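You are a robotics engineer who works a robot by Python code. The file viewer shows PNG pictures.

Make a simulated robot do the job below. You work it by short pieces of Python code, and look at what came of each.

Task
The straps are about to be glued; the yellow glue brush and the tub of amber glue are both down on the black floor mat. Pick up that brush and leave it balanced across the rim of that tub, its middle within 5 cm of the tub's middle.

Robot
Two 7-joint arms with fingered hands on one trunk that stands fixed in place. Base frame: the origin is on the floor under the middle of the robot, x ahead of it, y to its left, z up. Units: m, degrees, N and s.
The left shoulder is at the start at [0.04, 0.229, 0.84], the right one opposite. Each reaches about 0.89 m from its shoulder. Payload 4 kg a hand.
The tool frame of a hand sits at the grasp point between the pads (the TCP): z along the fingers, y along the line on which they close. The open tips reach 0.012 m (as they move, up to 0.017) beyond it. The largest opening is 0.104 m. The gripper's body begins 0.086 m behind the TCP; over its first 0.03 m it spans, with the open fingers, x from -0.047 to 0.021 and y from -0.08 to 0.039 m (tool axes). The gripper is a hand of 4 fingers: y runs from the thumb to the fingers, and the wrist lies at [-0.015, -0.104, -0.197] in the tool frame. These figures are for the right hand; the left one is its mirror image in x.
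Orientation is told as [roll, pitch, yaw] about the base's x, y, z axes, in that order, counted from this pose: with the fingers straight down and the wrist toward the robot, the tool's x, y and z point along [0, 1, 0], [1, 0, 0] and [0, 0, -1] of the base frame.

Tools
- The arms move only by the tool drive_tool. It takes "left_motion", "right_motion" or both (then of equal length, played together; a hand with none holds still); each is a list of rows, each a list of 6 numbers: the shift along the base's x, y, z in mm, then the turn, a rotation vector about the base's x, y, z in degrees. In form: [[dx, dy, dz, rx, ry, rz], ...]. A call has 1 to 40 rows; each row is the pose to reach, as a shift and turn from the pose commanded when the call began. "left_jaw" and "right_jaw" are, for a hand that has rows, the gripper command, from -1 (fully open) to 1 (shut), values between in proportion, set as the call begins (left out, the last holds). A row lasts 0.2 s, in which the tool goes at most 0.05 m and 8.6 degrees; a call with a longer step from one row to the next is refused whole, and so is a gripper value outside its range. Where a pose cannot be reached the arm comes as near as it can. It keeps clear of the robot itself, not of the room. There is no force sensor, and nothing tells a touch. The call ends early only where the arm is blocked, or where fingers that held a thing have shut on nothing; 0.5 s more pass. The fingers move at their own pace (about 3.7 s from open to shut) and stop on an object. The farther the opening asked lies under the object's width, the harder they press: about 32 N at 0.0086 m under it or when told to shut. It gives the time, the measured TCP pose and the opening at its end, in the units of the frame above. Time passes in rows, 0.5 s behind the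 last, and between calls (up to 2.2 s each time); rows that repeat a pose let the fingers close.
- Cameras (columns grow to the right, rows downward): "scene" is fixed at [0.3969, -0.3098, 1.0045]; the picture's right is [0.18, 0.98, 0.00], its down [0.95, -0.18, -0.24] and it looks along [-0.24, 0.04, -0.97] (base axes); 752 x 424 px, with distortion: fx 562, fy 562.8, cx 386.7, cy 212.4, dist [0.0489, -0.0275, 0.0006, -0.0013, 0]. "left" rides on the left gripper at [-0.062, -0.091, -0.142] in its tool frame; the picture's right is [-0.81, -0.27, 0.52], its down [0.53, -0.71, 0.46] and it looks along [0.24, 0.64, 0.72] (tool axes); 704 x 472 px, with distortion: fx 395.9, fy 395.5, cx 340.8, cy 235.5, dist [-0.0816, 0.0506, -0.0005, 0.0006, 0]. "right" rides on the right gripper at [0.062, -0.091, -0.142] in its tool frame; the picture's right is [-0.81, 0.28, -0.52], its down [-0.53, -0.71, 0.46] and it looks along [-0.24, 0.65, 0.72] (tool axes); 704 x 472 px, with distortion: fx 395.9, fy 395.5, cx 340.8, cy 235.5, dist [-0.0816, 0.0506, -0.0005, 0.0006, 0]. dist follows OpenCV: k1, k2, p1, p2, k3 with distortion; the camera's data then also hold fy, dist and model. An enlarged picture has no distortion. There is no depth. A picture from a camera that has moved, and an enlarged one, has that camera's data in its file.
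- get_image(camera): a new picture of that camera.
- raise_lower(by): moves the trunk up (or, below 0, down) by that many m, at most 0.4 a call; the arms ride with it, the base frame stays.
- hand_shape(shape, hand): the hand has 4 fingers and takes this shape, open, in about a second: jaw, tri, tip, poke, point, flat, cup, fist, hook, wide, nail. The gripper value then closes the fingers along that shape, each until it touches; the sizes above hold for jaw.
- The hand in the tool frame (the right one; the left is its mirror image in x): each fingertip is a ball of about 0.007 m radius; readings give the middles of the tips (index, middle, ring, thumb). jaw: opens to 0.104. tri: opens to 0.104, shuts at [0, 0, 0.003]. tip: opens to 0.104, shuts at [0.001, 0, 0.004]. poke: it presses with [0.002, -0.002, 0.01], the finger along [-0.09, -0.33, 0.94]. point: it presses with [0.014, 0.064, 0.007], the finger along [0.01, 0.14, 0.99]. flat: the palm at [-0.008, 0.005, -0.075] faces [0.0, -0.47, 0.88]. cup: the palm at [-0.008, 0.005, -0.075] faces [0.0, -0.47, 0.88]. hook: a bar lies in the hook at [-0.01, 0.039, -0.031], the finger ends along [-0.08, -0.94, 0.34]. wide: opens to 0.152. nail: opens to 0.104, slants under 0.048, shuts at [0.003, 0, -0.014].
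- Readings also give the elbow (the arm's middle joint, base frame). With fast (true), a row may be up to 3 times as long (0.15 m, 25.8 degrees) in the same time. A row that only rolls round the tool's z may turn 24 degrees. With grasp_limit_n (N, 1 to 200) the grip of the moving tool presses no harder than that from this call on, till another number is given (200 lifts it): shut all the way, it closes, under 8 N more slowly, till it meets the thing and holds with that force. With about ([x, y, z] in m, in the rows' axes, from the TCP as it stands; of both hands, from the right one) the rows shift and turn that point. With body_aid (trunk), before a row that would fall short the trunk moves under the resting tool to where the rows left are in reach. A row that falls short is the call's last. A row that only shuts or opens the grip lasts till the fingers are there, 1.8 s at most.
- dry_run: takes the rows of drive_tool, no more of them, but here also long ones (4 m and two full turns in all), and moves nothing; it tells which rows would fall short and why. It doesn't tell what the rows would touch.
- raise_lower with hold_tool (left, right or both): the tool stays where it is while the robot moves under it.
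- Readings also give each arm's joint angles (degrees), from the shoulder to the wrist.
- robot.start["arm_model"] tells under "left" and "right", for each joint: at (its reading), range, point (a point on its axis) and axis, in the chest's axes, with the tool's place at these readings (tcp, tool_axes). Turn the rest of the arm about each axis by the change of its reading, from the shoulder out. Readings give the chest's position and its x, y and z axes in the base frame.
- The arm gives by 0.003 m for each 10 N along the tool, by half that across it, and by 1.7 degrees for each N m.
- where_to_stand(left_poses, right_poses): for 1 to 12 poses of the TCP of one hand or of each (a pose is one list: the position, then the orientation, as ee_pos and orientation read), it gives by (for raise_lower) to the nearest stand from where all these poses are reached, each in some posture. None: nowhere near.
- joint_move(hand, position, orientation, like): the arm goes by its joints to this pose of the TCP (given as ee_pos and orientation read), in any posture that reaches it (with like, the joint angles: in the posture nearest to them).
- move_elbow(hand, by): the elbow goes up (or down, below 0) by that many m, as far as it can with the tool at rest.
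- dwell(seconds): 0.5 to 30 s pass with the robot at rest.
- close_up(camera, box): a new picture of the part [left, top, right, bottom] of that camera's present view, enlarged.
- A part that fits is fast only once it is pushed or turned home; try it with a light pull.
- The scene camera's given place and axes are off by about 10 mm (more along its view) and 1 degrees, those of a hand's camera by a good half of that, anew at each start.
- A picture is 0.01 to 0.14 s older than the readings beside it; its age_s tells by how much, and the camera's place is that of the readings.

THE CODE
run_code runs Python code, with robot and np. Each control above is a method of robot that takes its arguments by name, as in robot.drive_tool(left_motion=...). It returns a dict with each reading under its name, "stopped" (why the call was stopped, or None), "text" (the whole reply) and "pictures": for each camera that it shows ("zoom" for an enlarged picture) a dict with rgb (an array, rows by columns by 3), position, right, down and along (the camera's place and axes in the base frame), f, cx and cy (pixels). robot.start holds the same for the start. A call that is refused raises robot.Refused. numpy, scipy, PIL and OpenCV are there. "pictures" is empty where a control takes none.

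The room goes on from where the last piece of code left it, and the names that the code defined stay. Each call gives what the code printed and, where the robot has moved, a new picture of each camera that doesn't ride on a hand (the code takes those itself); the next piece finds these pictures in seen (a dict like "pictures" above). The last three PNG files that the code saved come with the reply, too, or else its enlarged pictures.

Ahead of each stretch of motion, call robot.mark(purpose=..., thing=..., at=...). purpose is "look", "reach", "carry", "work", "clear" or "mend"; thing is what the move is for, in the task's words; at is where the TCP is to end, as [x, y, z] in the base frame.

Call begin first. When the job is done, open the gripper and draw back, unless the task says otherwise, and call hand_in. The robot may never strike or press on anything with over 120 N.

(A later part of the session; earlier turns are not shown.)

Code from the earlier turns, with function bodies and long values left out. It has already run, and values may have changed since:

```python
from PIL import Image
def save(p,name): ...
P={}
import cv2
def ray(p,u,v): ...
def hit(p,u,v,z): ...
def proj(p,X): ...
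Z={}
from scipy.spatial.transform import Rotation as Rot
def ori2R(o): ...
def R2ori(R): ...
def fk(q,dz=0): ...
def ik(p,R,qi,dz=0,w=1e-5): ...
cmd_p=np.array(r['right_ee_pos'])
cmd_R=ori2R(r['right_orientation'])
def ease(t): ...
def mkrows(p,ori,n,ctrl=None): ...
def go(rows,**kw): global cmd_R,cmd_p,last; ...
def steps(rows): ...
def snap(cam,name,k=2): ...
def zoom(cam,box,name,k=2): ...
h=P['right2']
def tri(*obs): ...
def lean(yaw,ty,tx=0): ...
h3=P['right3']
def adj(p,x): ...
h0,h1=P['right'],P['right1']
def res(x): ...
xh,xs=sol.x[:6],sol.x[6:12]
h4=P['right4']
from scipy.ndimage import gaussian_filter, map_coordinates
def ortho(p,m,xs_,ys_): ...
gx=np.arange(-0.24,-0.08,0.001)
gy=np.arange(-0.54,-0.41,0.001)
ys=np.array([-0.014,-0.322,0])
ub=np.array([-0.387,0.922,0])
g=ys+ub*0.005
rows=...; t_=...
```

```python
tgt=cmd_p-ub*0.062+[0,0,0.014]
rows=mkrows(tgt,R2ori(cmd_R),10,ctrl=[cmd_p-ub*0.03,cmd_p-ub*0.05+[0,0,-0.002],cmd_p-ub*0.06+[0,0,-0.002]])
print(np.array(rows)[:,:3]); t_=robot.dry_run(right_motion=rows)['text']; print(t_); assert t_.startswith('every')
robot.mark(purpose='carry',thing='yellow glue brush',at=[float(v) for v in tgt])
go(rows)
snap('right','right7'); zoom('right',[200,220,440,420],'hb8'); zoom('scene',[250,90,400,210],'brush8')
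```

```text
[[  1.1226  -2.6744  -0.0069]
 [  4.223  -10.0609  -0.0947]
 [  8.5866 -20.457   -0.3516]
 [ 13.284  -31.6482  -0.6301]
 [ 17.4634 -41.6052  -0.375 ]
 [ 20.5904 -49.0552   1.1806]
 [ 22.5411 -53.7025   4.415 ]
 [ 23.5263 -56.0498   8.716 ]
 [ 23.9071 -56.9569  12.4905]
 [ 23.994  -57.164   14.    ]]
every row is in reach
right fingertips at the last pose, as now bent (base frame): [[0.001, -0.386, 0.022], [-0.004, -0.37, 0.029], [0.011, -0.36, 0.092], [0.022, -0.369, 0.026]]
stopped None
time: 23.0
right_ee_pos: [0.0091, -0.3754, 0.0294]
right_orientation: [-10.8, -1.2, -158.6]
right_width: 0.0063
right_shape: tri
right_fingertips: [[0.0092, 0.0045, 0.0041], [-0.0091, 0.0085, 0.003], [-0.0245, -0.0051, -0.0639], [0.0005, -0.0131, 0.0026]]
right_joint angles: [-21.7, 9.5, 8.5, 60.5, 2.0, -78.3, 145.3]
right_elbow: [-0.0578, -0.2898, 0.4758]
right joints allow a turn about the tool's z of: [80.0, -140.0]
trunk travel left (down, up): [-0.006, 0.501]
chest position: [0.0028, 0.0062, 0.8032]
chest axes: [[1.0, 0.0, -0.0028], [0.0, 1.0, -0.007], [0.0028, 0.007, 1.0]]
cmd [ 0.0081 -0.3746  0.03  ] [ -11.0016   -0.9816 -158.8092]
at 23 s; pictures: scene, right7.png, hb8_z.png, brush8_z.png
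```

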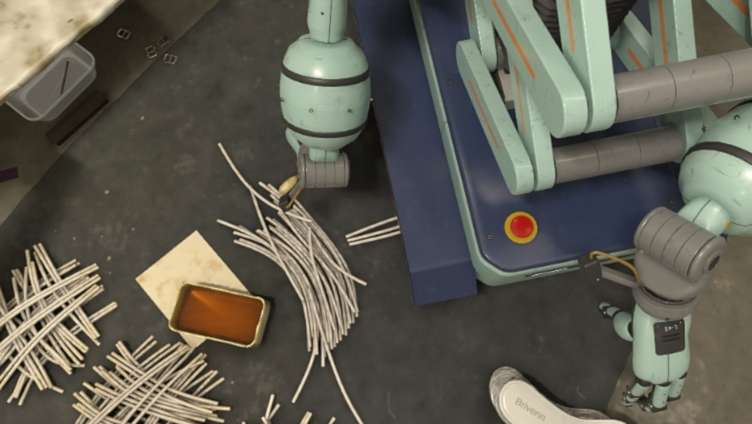

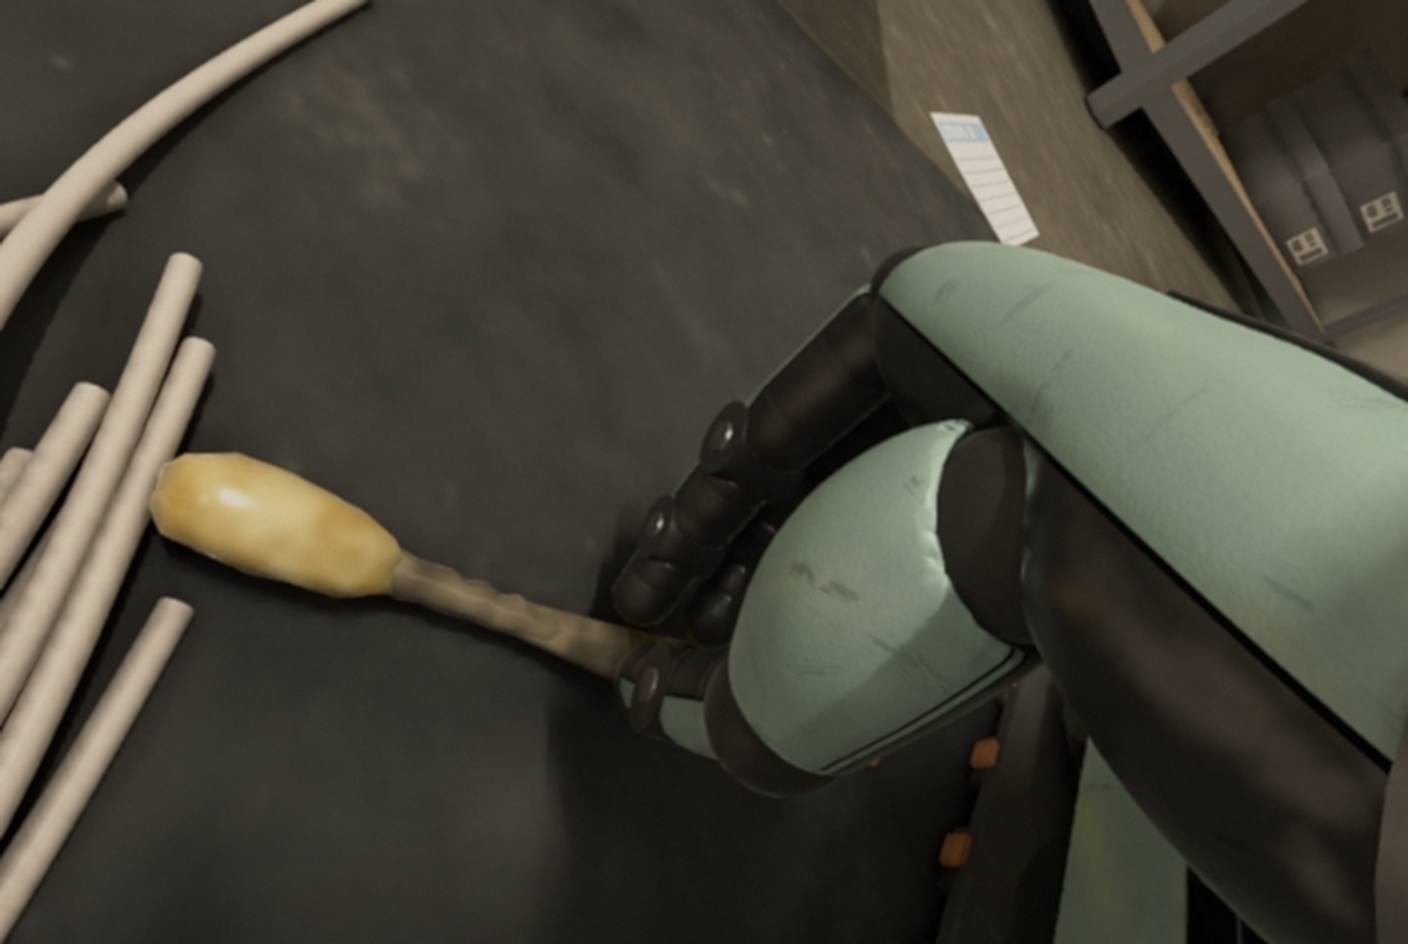

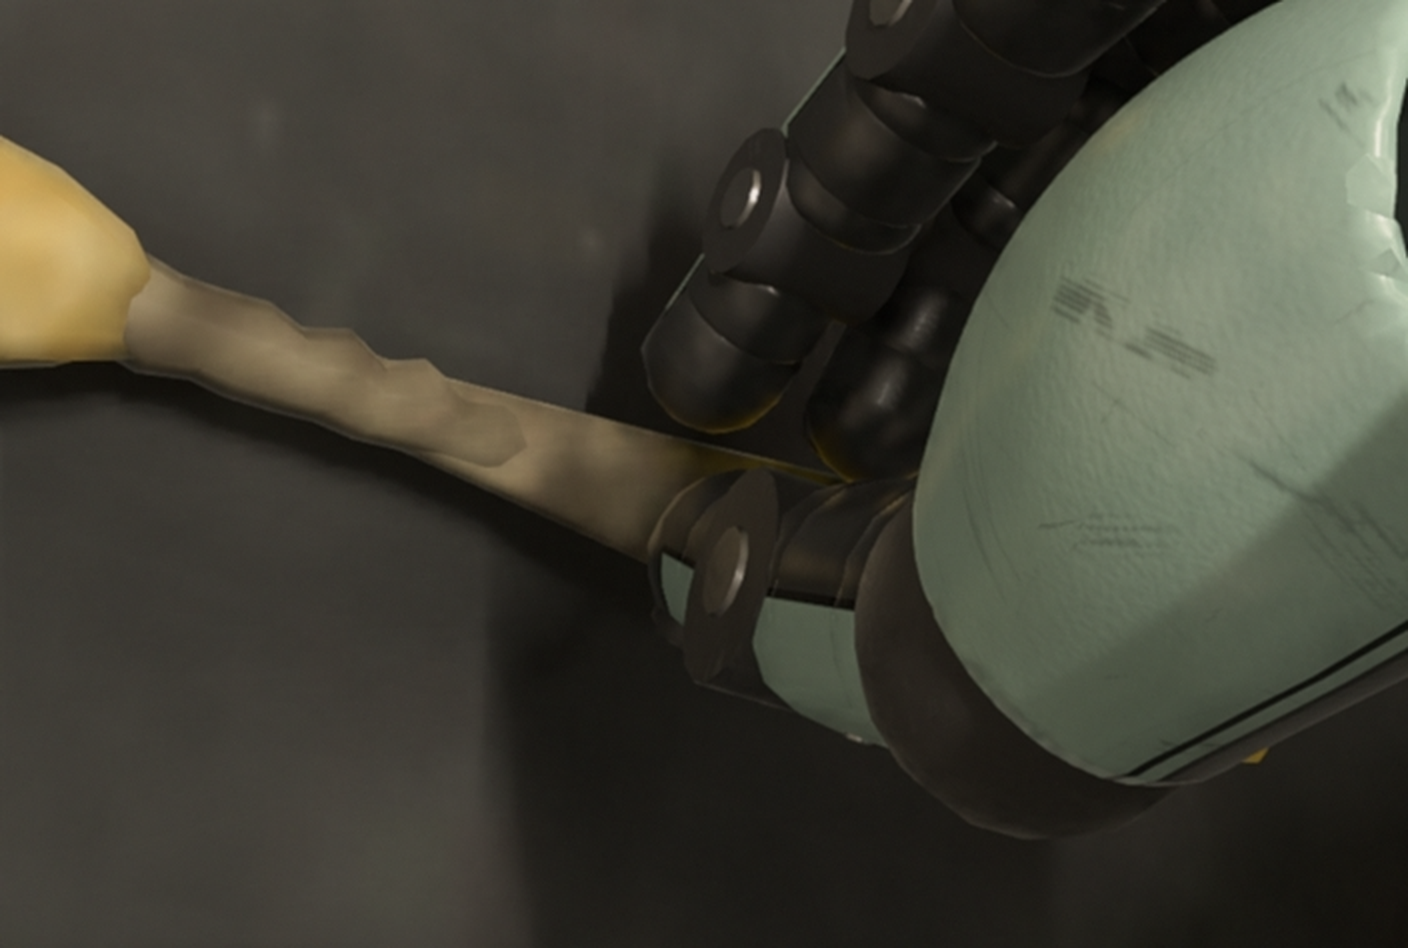

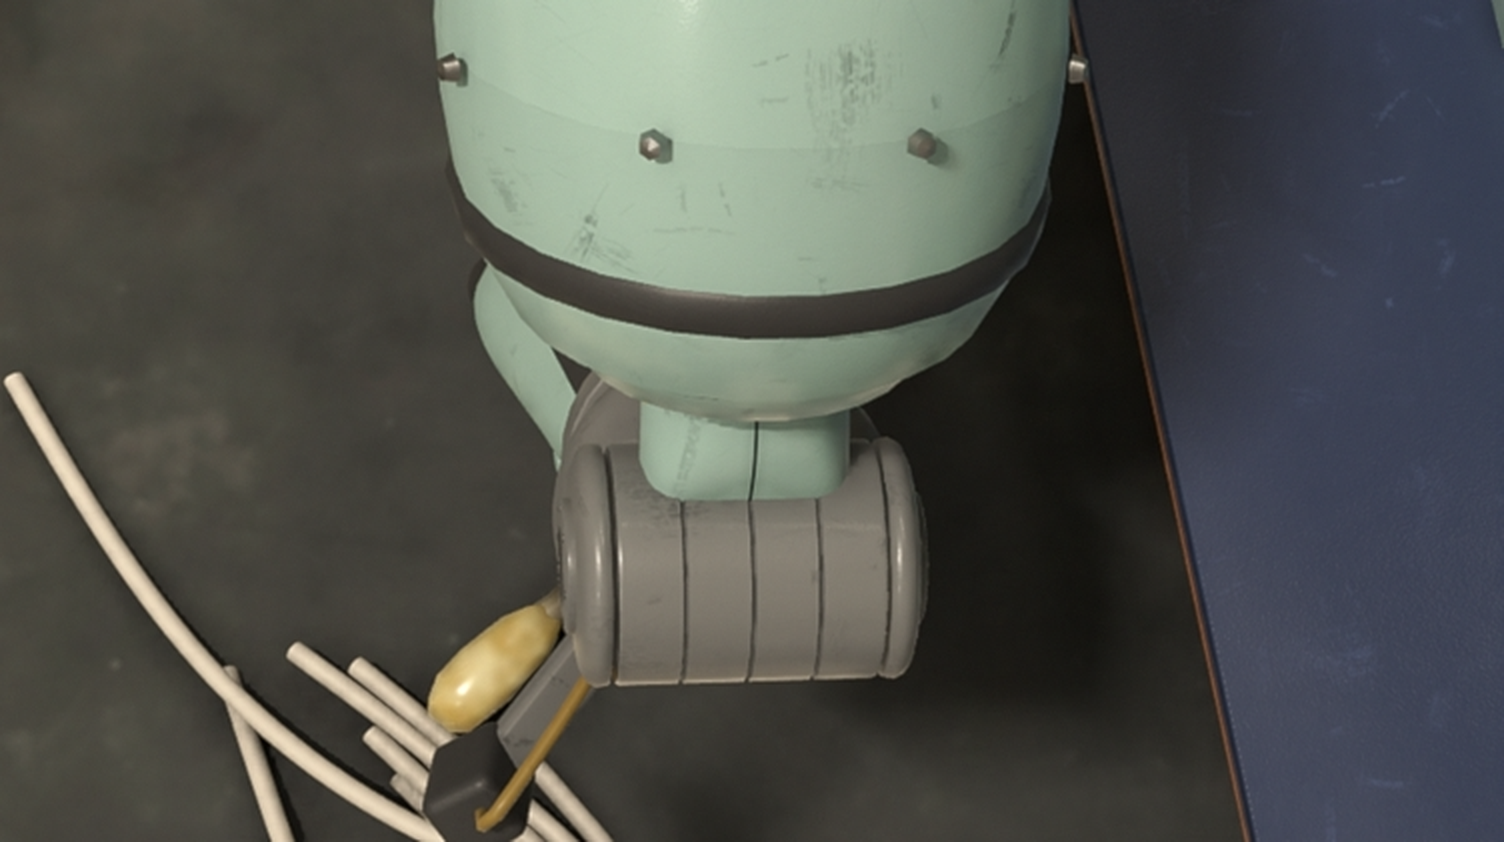

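```python
h7=adj(P['right7'],xh); b8=adj(Z['brush8'],xs)
print('tip',tri((h7,155/2,492/2),(b8,438/2,720/2)),'base',tri((h7,396/2,575/2),(b8,550/2,607/2)))
print(hit(h7,875/2,760/2,0.012))
for yw in [-150,-155]:
    print(robot.dry_run(right_motion=mkrows([-0.015,-0.37,0.012],R2ori(lean(yw,0,-1)),6))['text'])
```

```text
tip (array([ 0.0636, -0.4563, -0.0054]), [0.0017, 0.0017]) base (array([ 0.0405, -0.4195,  0.0044]), [0.0013, 0.0013])
[-0.0386 -0.2949  0.012 ]
every row is in reach
right fingertips at the last pose, as now bent (base frame): [[-0.015, -0.381, 0.007], [-0.026, -0.367, 0.008], [-0.022, -0.345, 0.074], [-0.003, -0.364, 0.008]]
every row is in reach
right fingertips at the last pose, as now bent (base frame): [[-0.016, -0.381, 0.007], [-0.026, -0.366, 0.008], [-0.02, -0.345, 0.074], [-0.003, -0.365, 0.008]]
at 23 s; pictures: scene
```

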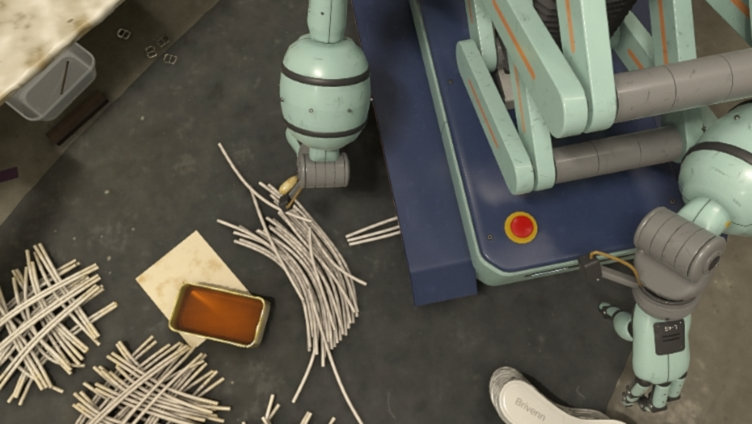

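```python
print('strap ends',hit(h7,183/2,258/2,0.008),hit(h7,197/2,342/2,0.008))
tgt=cmd_p+[-0.04,-0.010,-0.008]
Rn=Rot.from_euler('z',-7,degrees=True).as_matrix()@cmd_R
rows=mkrows(tgt,R2ori(Rn),7,ctrl=[cmd_p+[-0.03,0,0]])
t_=robot.dry_run(right_motion=rows)['text']; print(t_); assert t_.startswith('every')
robot.mark(purpose='mend',thing='yellow glue brush',at=[float(v) for v in tgt])
go(rows)
go([[0,0,0,0,0,0]],right_jaw=0.3)
snap('right','right8'); zoom('right',[200,220,440,420],'hb9')
```

```text
strap ends [ 0.0406 -0.4918  0.008 ] [ 0.0483 -0.4755  0.008 ]
every row is in reach
right fingertips at the last pose, as now bent (base frame): [[-0.035, -0.394, 0.015], [-0.042, -0.378, 0.02], [-0.029, -0.371, 0.088], [-0.019, -0.381, 0.018]]
stopped None
time: 24.5
right_ee_pos: [-0.0319, -0.3849, 0.0223]
right_orientation: [-10.8, -1.2, -165.6]
right_width: 0.005
right_shape: tri
right_fingertips: [[0.0087, 0.0035, 0.0044], [-0.0091, 0.0085, 0.003], [-0.0245, -0.0048, -0.0658], [-0.0009, -0.0128, 0.0032]]
right_joint angles: [-23.7, 9.6, 13.0, 57.1, 5.6, -74.5, 145.4]
right_elbow: [-0.0702, -0.2953, 0.4795]
right joints allow a turn about the tool's z of: [70.0, -130.0]
trunk travel left (down, up): [-0.006, 0.501]
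chest position: [0.0027, 0.0063, 0.8032]
chest axes: [[1.0, 0.0, -0.0028], [0.0, 1.0, -0.0072], [0.0028, 0.0072, 1.0]]
cmd [-0.0319 -0.3846  0.022 ] [ -11.0016   -0.9816 -165.8092]
stopped None
time: 25.6
right_ee_pos: [-0.0321, -0.3853, 0.022]
right_orientation: [-10.7, -1.3, -165.7]
right_width: 0.0362
right_shape: tri
right_fingertips: [[0.009, 0.025, 0.0032], [-0.0092, 0.0244, 0.0043], [-0.0247, -0.0074, -0.0543], [0.0002, -0.0267, 0.003]]
right_joint angles: [-23.6, 9.6, 13.0, 56.9, 5.5, -74.4, 145.4]
right_elbow: [-0.0702, -0.2953, 0.4795]
right joints allow a turn about the tool's z of: [70.0, -130.0]
trunk travel left (down, up): [-0.006, 0.501]
chest position: [0.0027, 0.0062, 0.8032]
chest axes: [[1.0, 0.0, -0.0028], [0.0, 1.0, -0.0071], [0.0028, 0.0071, 1.0]]
cmd [-0.0319 -0.3846  0.022 ] [ -11.0016   -0.9816 -165.8092]
at 26 s; pictures: scene, right8.png, hb9_z.png
```

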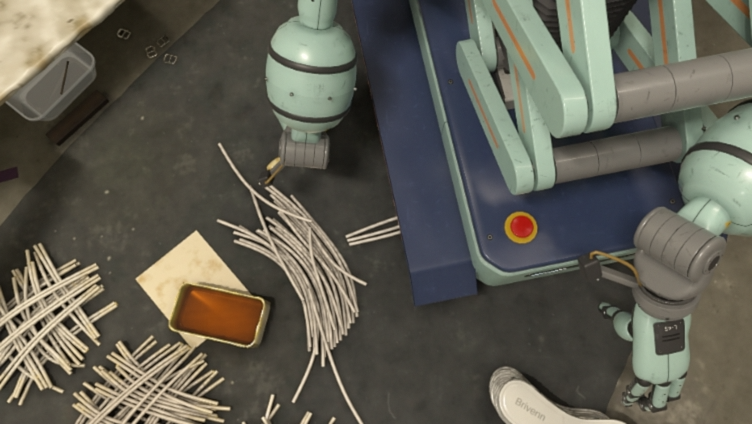

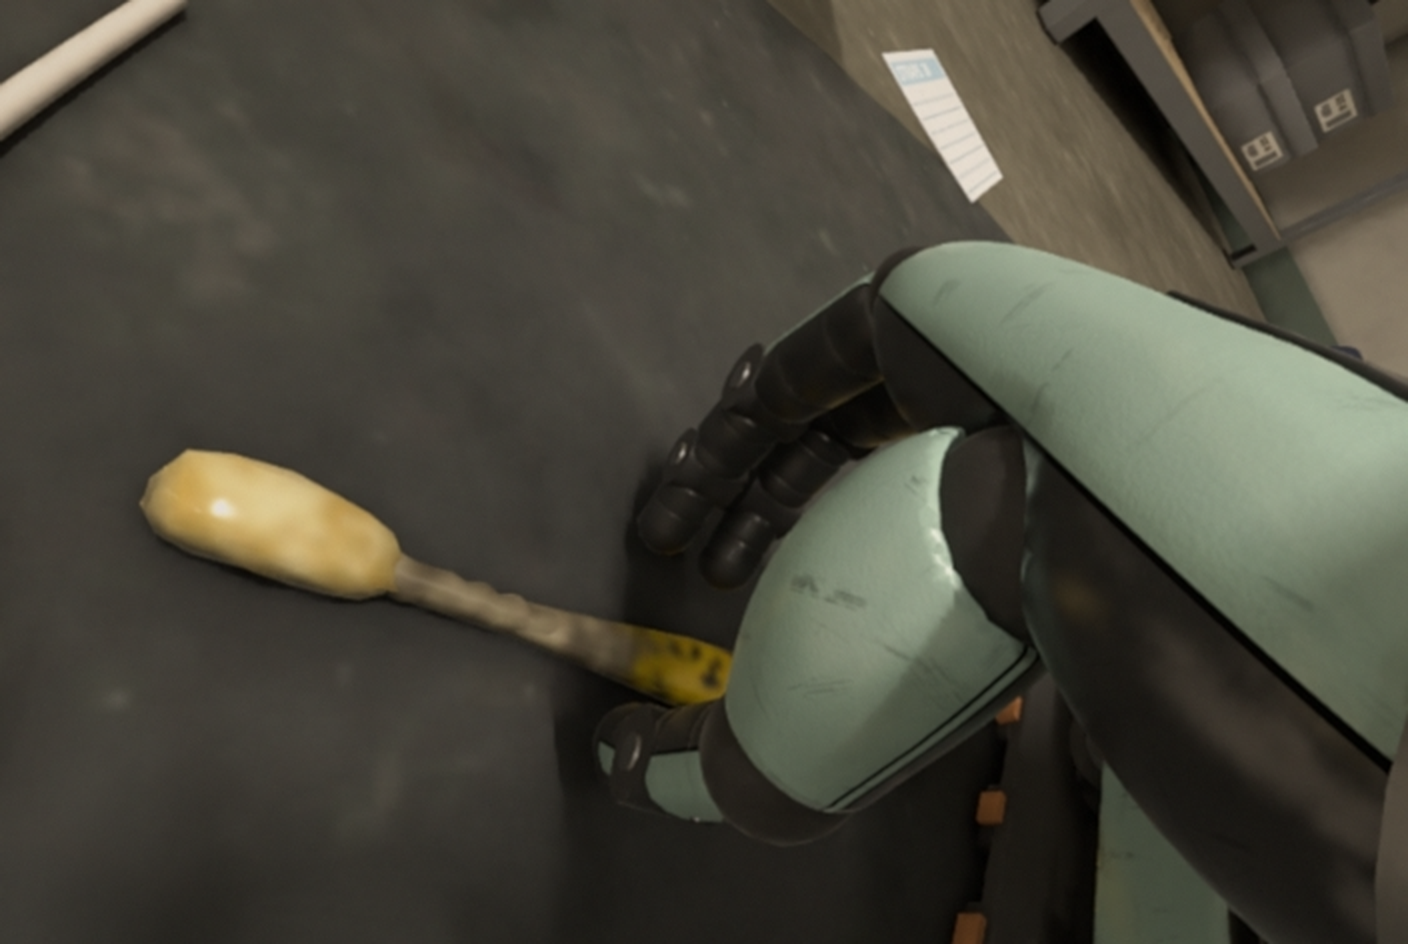

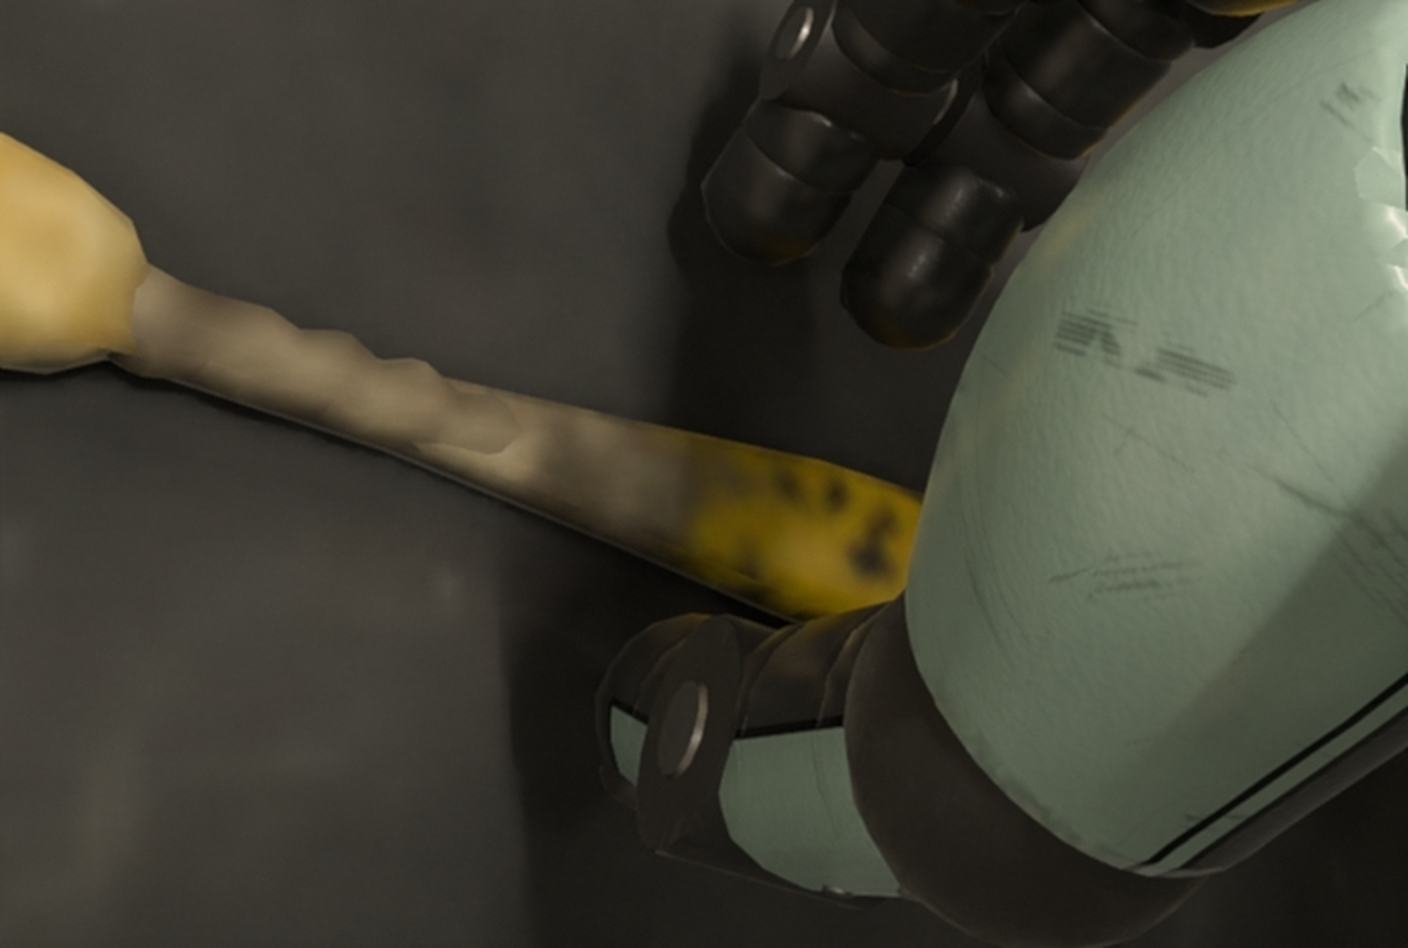

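```python
h8=adj(P['right8'],xh); hb9=adj(Z['hb9'],xh)
tips8=np.array(last['right_fingertips'])@ori2R(last['right_orientation']).T+last['right_ee_pos']; print(tips8, proj(hb9,tips8[[0,1,3]])*2)
for z in [0.007,0.009]:
    a=[hit(h8,150/2,488/2,z),hit(hb9,140/2,316/2,z),hit(hb9,680/2,498/2,z),hit(hb9,830/2,547/2,z)]
    print(a,np.degrees(np.arctan2(*(a[0]-a[3])[[1,0]])))
ys=hit(hb9,680/2,498/2,0.008)*[1,1,0]; ub=(a[3]-a[0])/np.linalg.norm(a[3]-a[0]); byaw=np.degrees(np.arctan2(-ub[1],-ub[0]))
for d in [0.016,0.02]:
  for tx in [-2,-3]:
    g=ys+ub*d
    print(d,tx,g,robot.dry_run(right_motion=mkrows(g+[0,0,0.014],R2ori(lean(byaw-90+1,0,tx)),6))['text'])
```

```text
[[-0.0544 -0.3995  0.0178]
 [-0.0582 -0.3818  0.02  ]
 [-0.0272 -0.3694  0.0798]
 [-0.0064 -0.3784  0.0184]] [[778.6253 200.6982]
 [912.8764 298.4634]
 [689.7815 715.179 ]]
[array([ 0.0212, -0.4715,  0.007 ]), array([-0.0007, -0.4338,  0.007 ]), array([-0.0287, -0.3855,  0.007 ]), array([-0.0388, -0.3684,  0.007 ])] -59.837872990152476
[array([ 0.0219, -0.4712,  0.009 ]), array([ 0.0004, -0.434 ,  0.009 ]), array([-0.0273, -0.3863,  0.009 ]), array([-0.0372, -0.3695,  0.009 ])] -59.837872990152476
0.016 -2 [-0.036  -0.3721  0.    ] every row is in reach
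right fingertips at the last pose, as now bent (base frame): [[-0.053, -0.393, 0.01], [-0.062, -0.378, 0.01], [-0.041, -0.346, 0.067], [-0.013, -0.359, 0.009]]
0.016 -3 [-0.036  -0.3721  0.    ] every row is in reach
right fingertips at the last pose, as now bent (base frame): [[-0.053, -0.393, 0.01], [-0.062, -0.378, 0.01], [-0.04, -0.346, 0.067], [-0.013, -0.359, 0.008]]
0.02 -2 [-0.038  -0.3686  0.    ] every row is in reach
right fingertips at the last pose, as now bent (base frame): [[-0.055, -0.39, 0.01], [-0.064, -0.374, 0.01], [-0.043, -0.343, 0.067], [-0.015, -0.355, 0.009]]
0.02 -3 [-0.038  -0.3686  0.    ] every row is in reach
right fingertips at the last pose, as now bent (base frame): [[-0.055, -0.39, 0.01], [-0.064, -0.374, 0.01], [-0.042, -0.342, 0.067], [-0.015, -0.355, 0.008]]
at 26 s; pictures: scene
```

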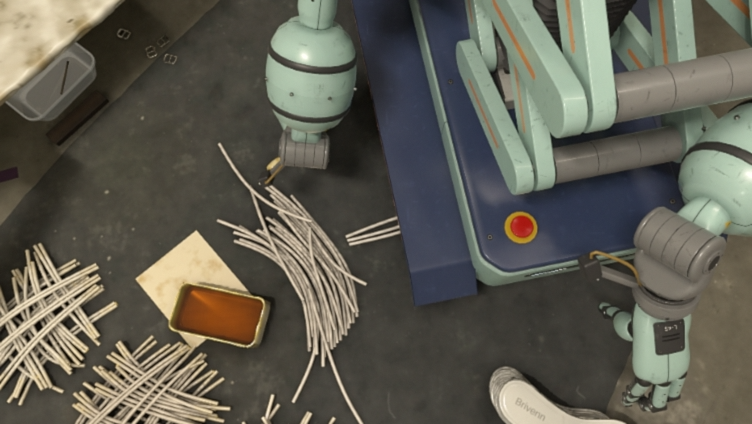

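```python
nb=np.array([ub[1],-ub[0],0]); g=ys+ub*0.019-nb*0.001
rows=mkrows(g+[0,0,0.0135],R2ori(lean(byaw-90+1,0,-2)),8,ctrl=[g+[0,0,0.024]])
t_=robot.dry_run(right_motion=rows)['text']; print(t_,steps(rows)); assert t_.startswith('every')
robot.mark(purpose='mend',thing='yellow glue brush',at=[float(g[0]),float(g[1]),0.0135])
go(rows,right_jaw=0.45)
snap('right','right9'); zoom('right',[250,240,400,380],'hb10')
print(np.array(last['right_fingertips'])@ori2R(last['right_orientation']).T+last['right_ee_pos'])
```

```text
every row is in reach
right fingertips at the last pose, as now bent (base frame): [[-0.055, -0.391, 0.009], [-0.064, -0.376, 0.009], [-0.043, -0.344, 0.067], [-0.015, -0.356, 0.008]] (np.float64(4.008103342680268), np.float64(3.9162764209878667))
stopped None
time: 27.6
right_ee_pos: [-0.0387, -0.3704, 0.0167]
right_orientation: [0.3, -2.0, -148.9]
right_width: 0.0295
right_shape: tri
right_fingertips: [[0.0086, 0.022, 0.004], [-0.0085, 0.0219, 0.0041], [-0.0247, -0.0074, -0.0543], [0.0008, -0.0204, 0.0026]]
right_joint angles: [-28.4, 6.0, 3.6, 61.0, -14.4, -66.5, 156.2]
right_elbow: [-0.0981, -0.2659, 0.4867]
right joints allow a turn about the tool's z of: [150.0, 0.0]
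trunk travel left (down, up): [-0.006, 0.501]
chest position: [0.0027, 0.0067, 0.8032]
chest axes: [[1.0, 0.0, -0.0028], [0.0, 1.0, -0.0077], [0.0028, 0.0077, 1.0]]
cmd [-0.0384 -0.37    0.0135] [   0.       -2.     -148.8379]
[[-0.0532 -0.3892  0.0135]
 [-0.0619 -0.3745  0.0133]
 [-0.0437 -0.3442  0.0706]
 [-0.0209 -0.3606  0.0134]]
at 28 s; pictures: scene, right9.png, hb10_z.png
```

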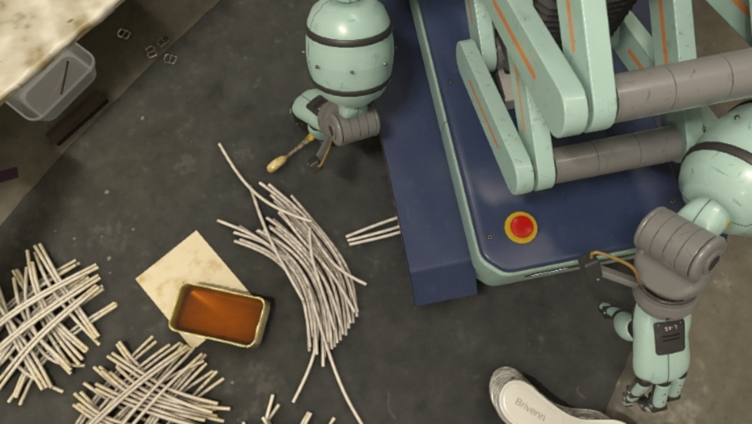

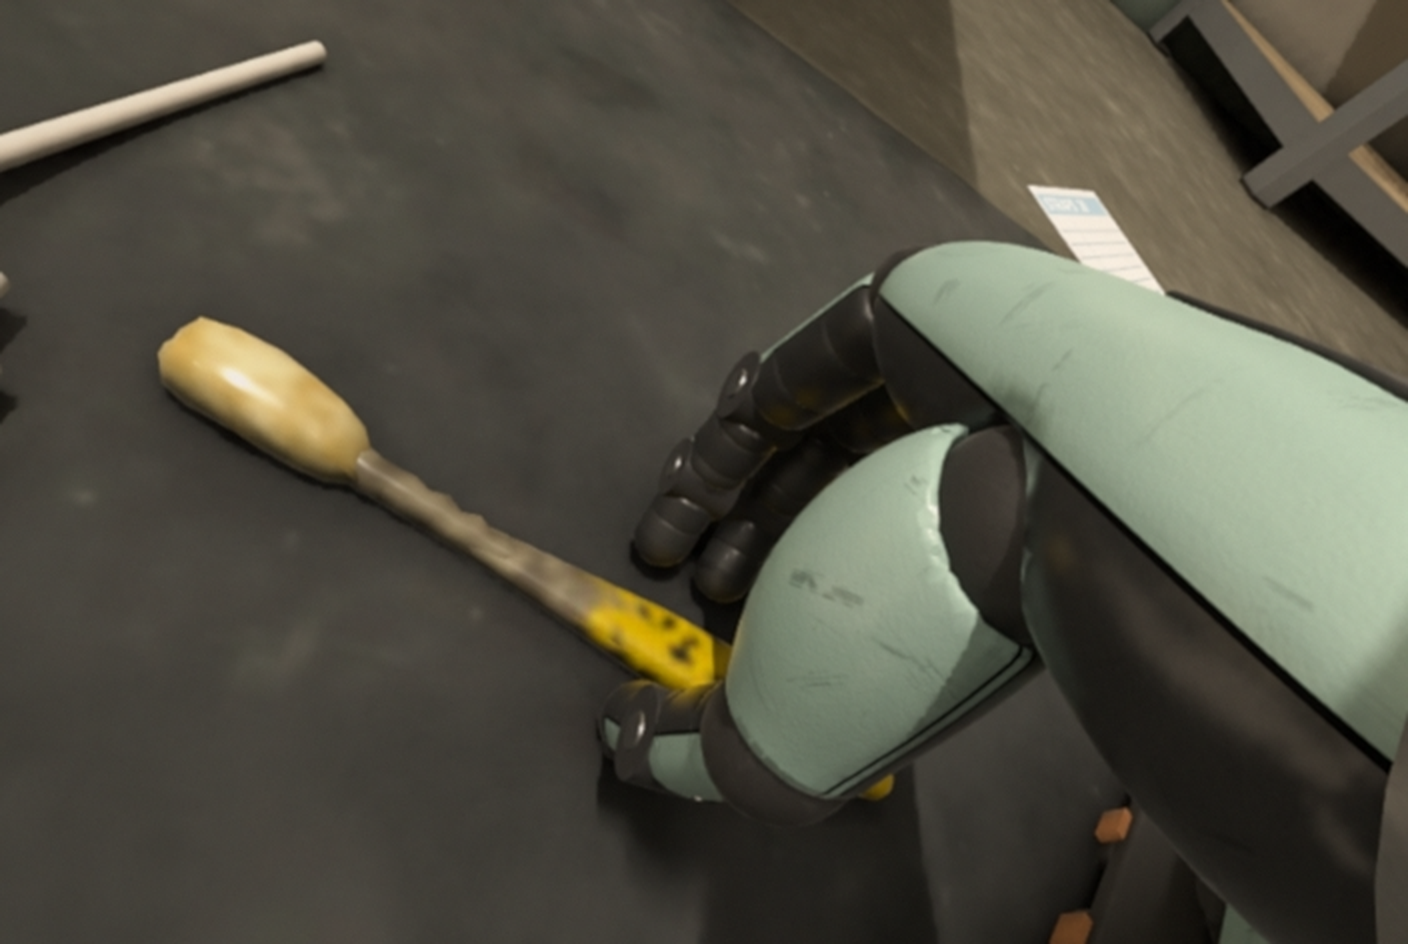

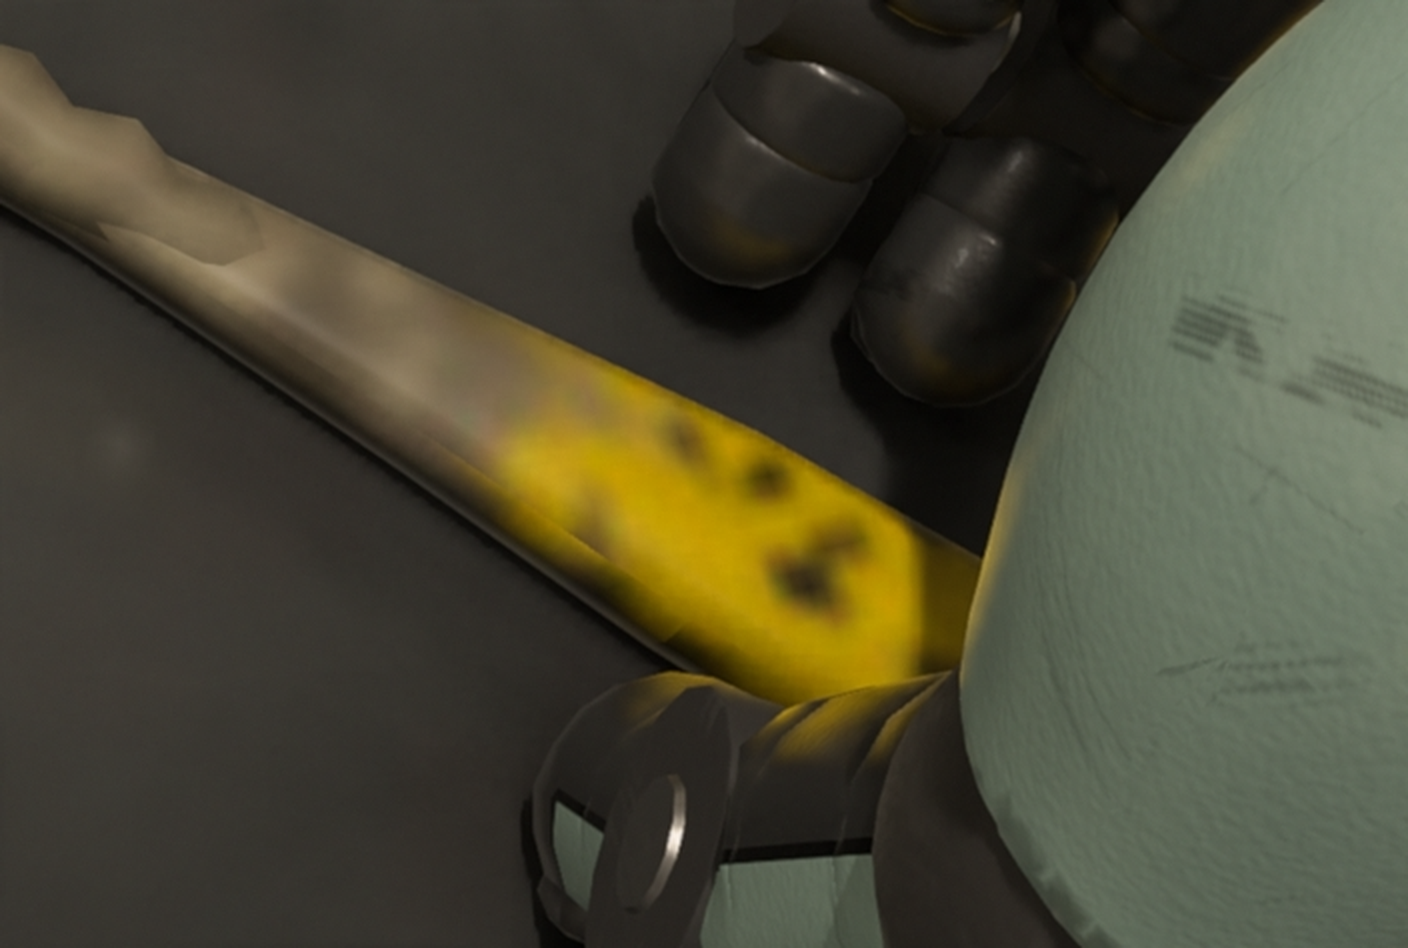

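```python
robot.mark(purpose='reach',thing='yellow glue brush',at=[float(g[0]),float(g[1]),0.015])
go(mkrows(g+[0,0,0.0148],R2ori(lean(byaw-90+1,0,1)),2))
print(np.array(last['right_fingertips'])@ori2R(last['right_orientation']).T+last['right_ee_pos'])
go([[0]*6],right_jaw=1,grasp_limit_n=8)
print(np.array(last['right_fingertips'])@ori2R(last['right_orientation']).T+last['right_ee_pos'])
snap('right','right10'); zoom('right',[250,240,400,380],'hb11')
```

```text
stopped None
time: 28.5
right_ee_pos: [-0.0391, -0.3715, 0.0148]
right_orientation: [0.1, 0.9, -149.0]
right_width: 0.0298
right_shape: tri
right_fingertips: [[0.0086, 0.022, 0.004], [-0.0085, 0.0219, 0.0041], [-0.0247, -0.0074, -0.0543], [-0.0004, -0.0238, 0.0028]]
right_joint angles: [-30.0, 6.2, 4.2, 62.7, -12.6, -64.0, 155.1]
right_elbow: [-0.1064, -0.2699, 0.4894]
right joints allow a turn about the tool's z of: [150.0, 0.0]
trunk travel left (down, up): [-0.006, 0.501]
chest position: [0.0028, 0.0064, 0.8032]
chest axes: [[1.0, 0.0, -0.0028], [0.0, 1.0, -0.0073], [0.0028, 0.0073, 1.0]]
cmd [-0.0384 -0.37    0.0148] [   0.        1.     -148.8379]
[[-0.0535 -0.3902  0.0105]
 [-0.0622 -0.3755  0.0103]
 [-0.0463 -0.3469  0.0692]
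 [-0.0189 -0.3589  0.0124]]
stopped None
time: 30.2
right_ee_pos: [-0.0393, -0.3716, 0.015]
right_orientation: [0.0, 0.7, -149.0]
right_width: 0.012
right_shape: tri
right_fingertips: [[0.0092, 0.0136, 0.0041], [-0.0077, 0.0141, 0.0039], [-0.0252, -0.0065, -0.0597], [0.0007, -0.0128, 0.0032]]
right_joint angles: [-30.0, 6.2, 4.2, 62.6, -12.6, -64.2, 155.0]
right_elbow: [-0.1064, -0.2699, 0.4894]
right joints allow a turn about the tool's z of: [150.0, 0.0]
trunk travel left (down, up): [-0.006, 0.501]
chest position: [0.0028, 0.0064, 0.8032]
chest axes: [[1.0, 0.0, -0.0028], [0.0, 1.0, -0.0073], [0.0028, 0.0073, 1.0]]
cmd [-0.0384 -0.37    0.0148] [   0.        1.     -148.8379]
[[-0.0462 -0.3865  0.0107]
 [-0.0553 -0.3722  0.0109]
 [-0.0473 -0.347   0.0748]
 [-0.0279 -0.3656  0.012 ]]
at 30 s; pictures: scene, right10.png, hb11_z.png
```

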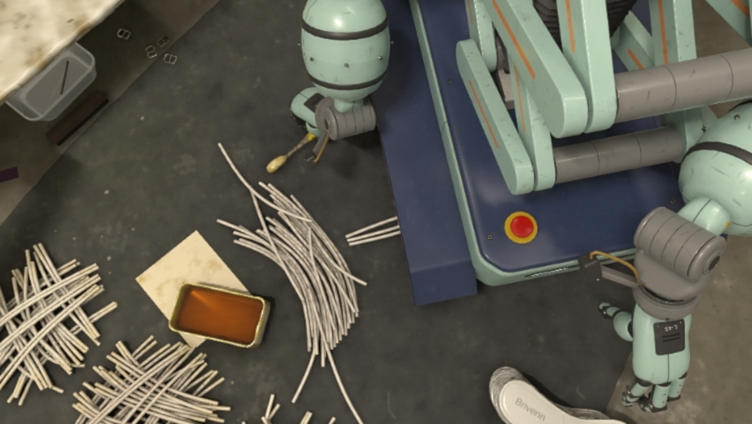

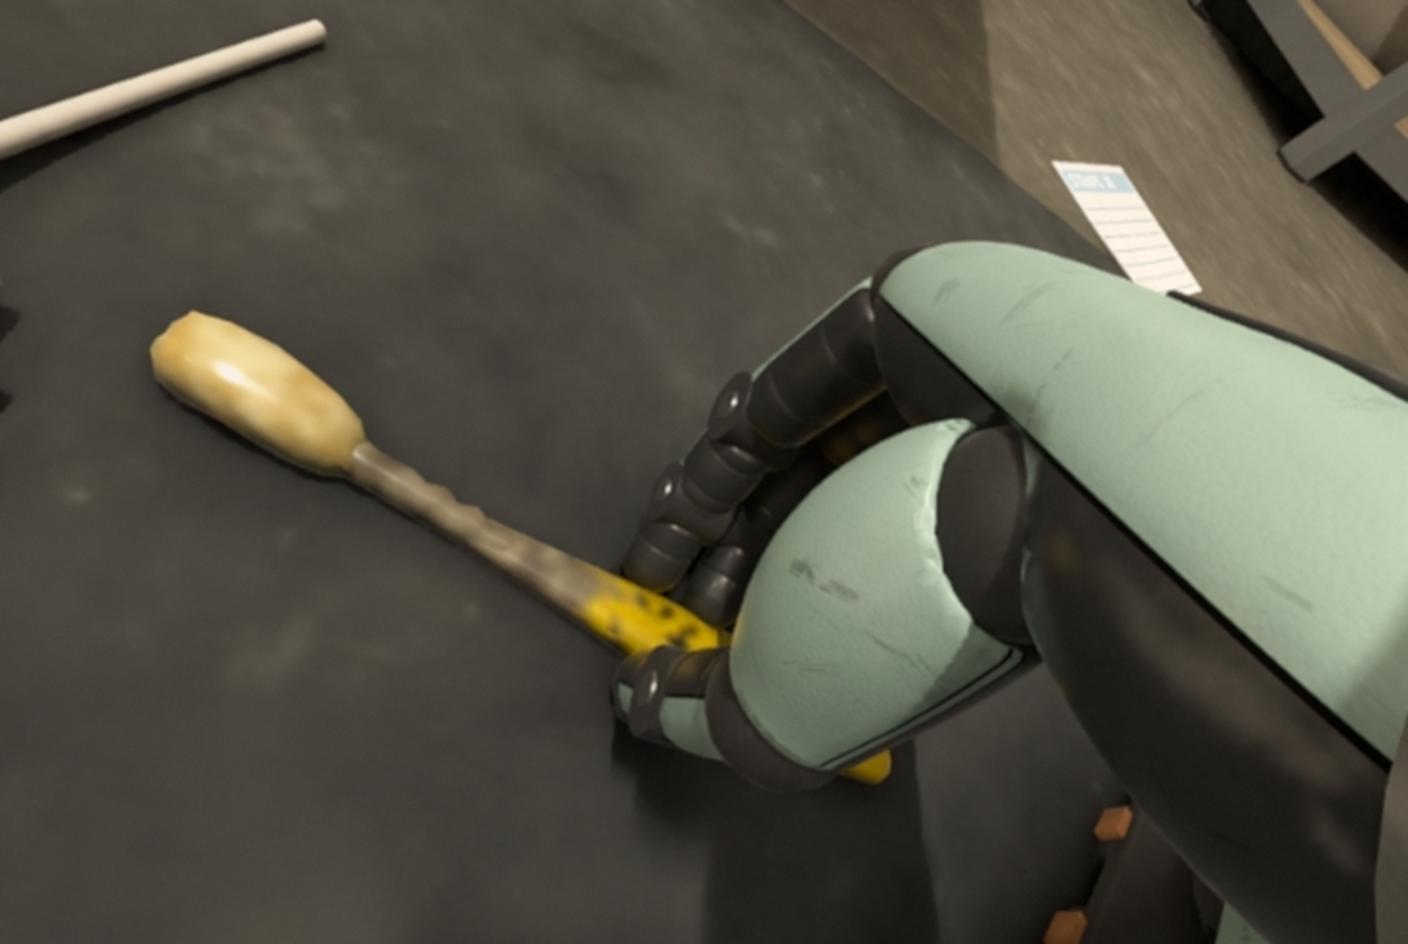

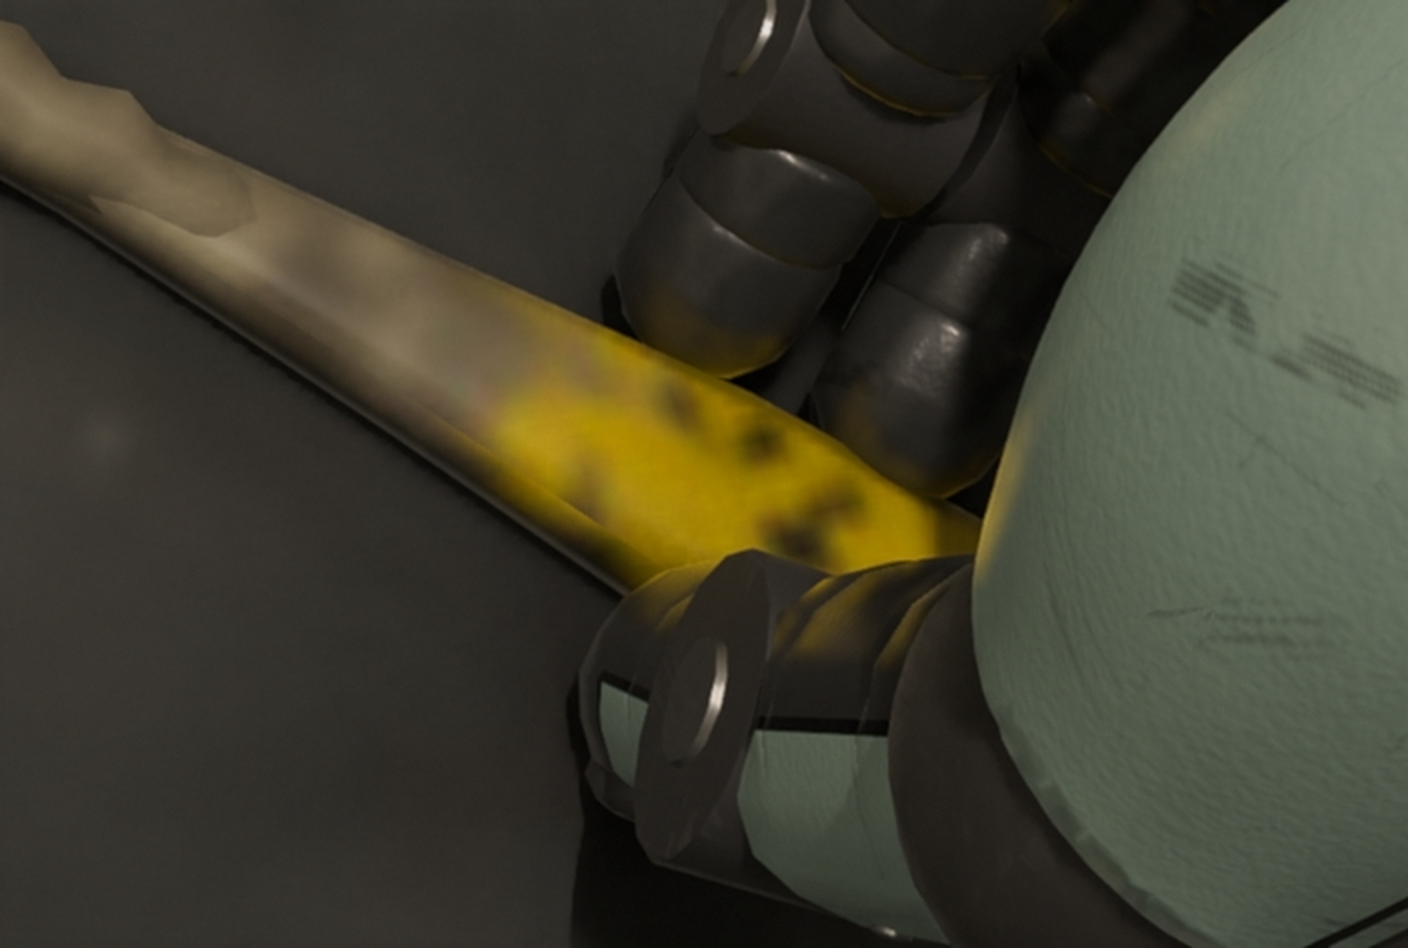

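```python
tgt=cmd_p+[0,0,0.04]
robot.mark(purpose='carry',thing='yellow glue brush',at=[float(v) for v in tgt])
go(mkrows(tgt,R2ori(cmd_R),7))
snap('right','right11'); zoom('right',[250,240,400,380],'hb12')
rim_px=[(243,107),(300,117),(390,135),(480,155),(525,166),(540,178),(541,200),(527,255),(513,305),(502,338),(485,349),(420,337),(340,317),(260,298),(205,287),(188,277),(185,258),(203,200),(218,145),(229,117)]
ta=adj(Z['tub'],xs); tiles=[]
for p in [h0,h1]:
    pa=adj(p,xh); im=cv2.resize(p['rgb'][372:472,330:510],None,fx=7,fy=7,interpolation=cv2.INTER_CUBIC)
    for z,c in [(0.045,(255,0,0)),(0.06,(0,255,0)),(0.075,(0,128,255))]:
        uv=(proj(pa,[hit(ta,*q,z) for q in rim_px])-[330,372]+0.5)*7
        cv2.polylines(im,[uv.astype(np.int32)],True,c,1,cv2.LINE_AA)
    tiles.append(im)
Image.fromarray(np.vstack(tiles)).save('rim.png')
```

```text
stopped None
time: 32.1
right_ee_pos: [-0.038, -0.3707, 0.0534]
right_orientation: [0.1, 0.9, -149.1]
right_width: 0.0118
right_shape: tri
right_fingertips: [[0.0092, 0.0136, 0.0041], [-0.0088, 0.013, 0.004], [-0.0255, -0.0045, -0.0651], [0.0005, -0.0142, 0.0031]]
right_joint angles: [-36.6, 6.9, 4.4, 76.2, -10.6, -71.1, 153.6]
right_elbow: [-0.1371, -0.2706, 0.5102]
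right joints allow a turn about the tool's z of: [160.0, -20.0]
trunk travel left (down, up): [-0.006, 0.501]
chest position: [0.0027, 0.0062, 0.8032]
chest axes: [[1.0, 0.0, -0.0028], [0.0, 1.0, -0.007], [0.0028, 0.007, 1.0]]
cmd [-0.0384 -0.37    0.0548] [   0.        1.     -148.8379]
at 32 s; pictures: scene, right11.png, hb12_z.png, rim.png
```

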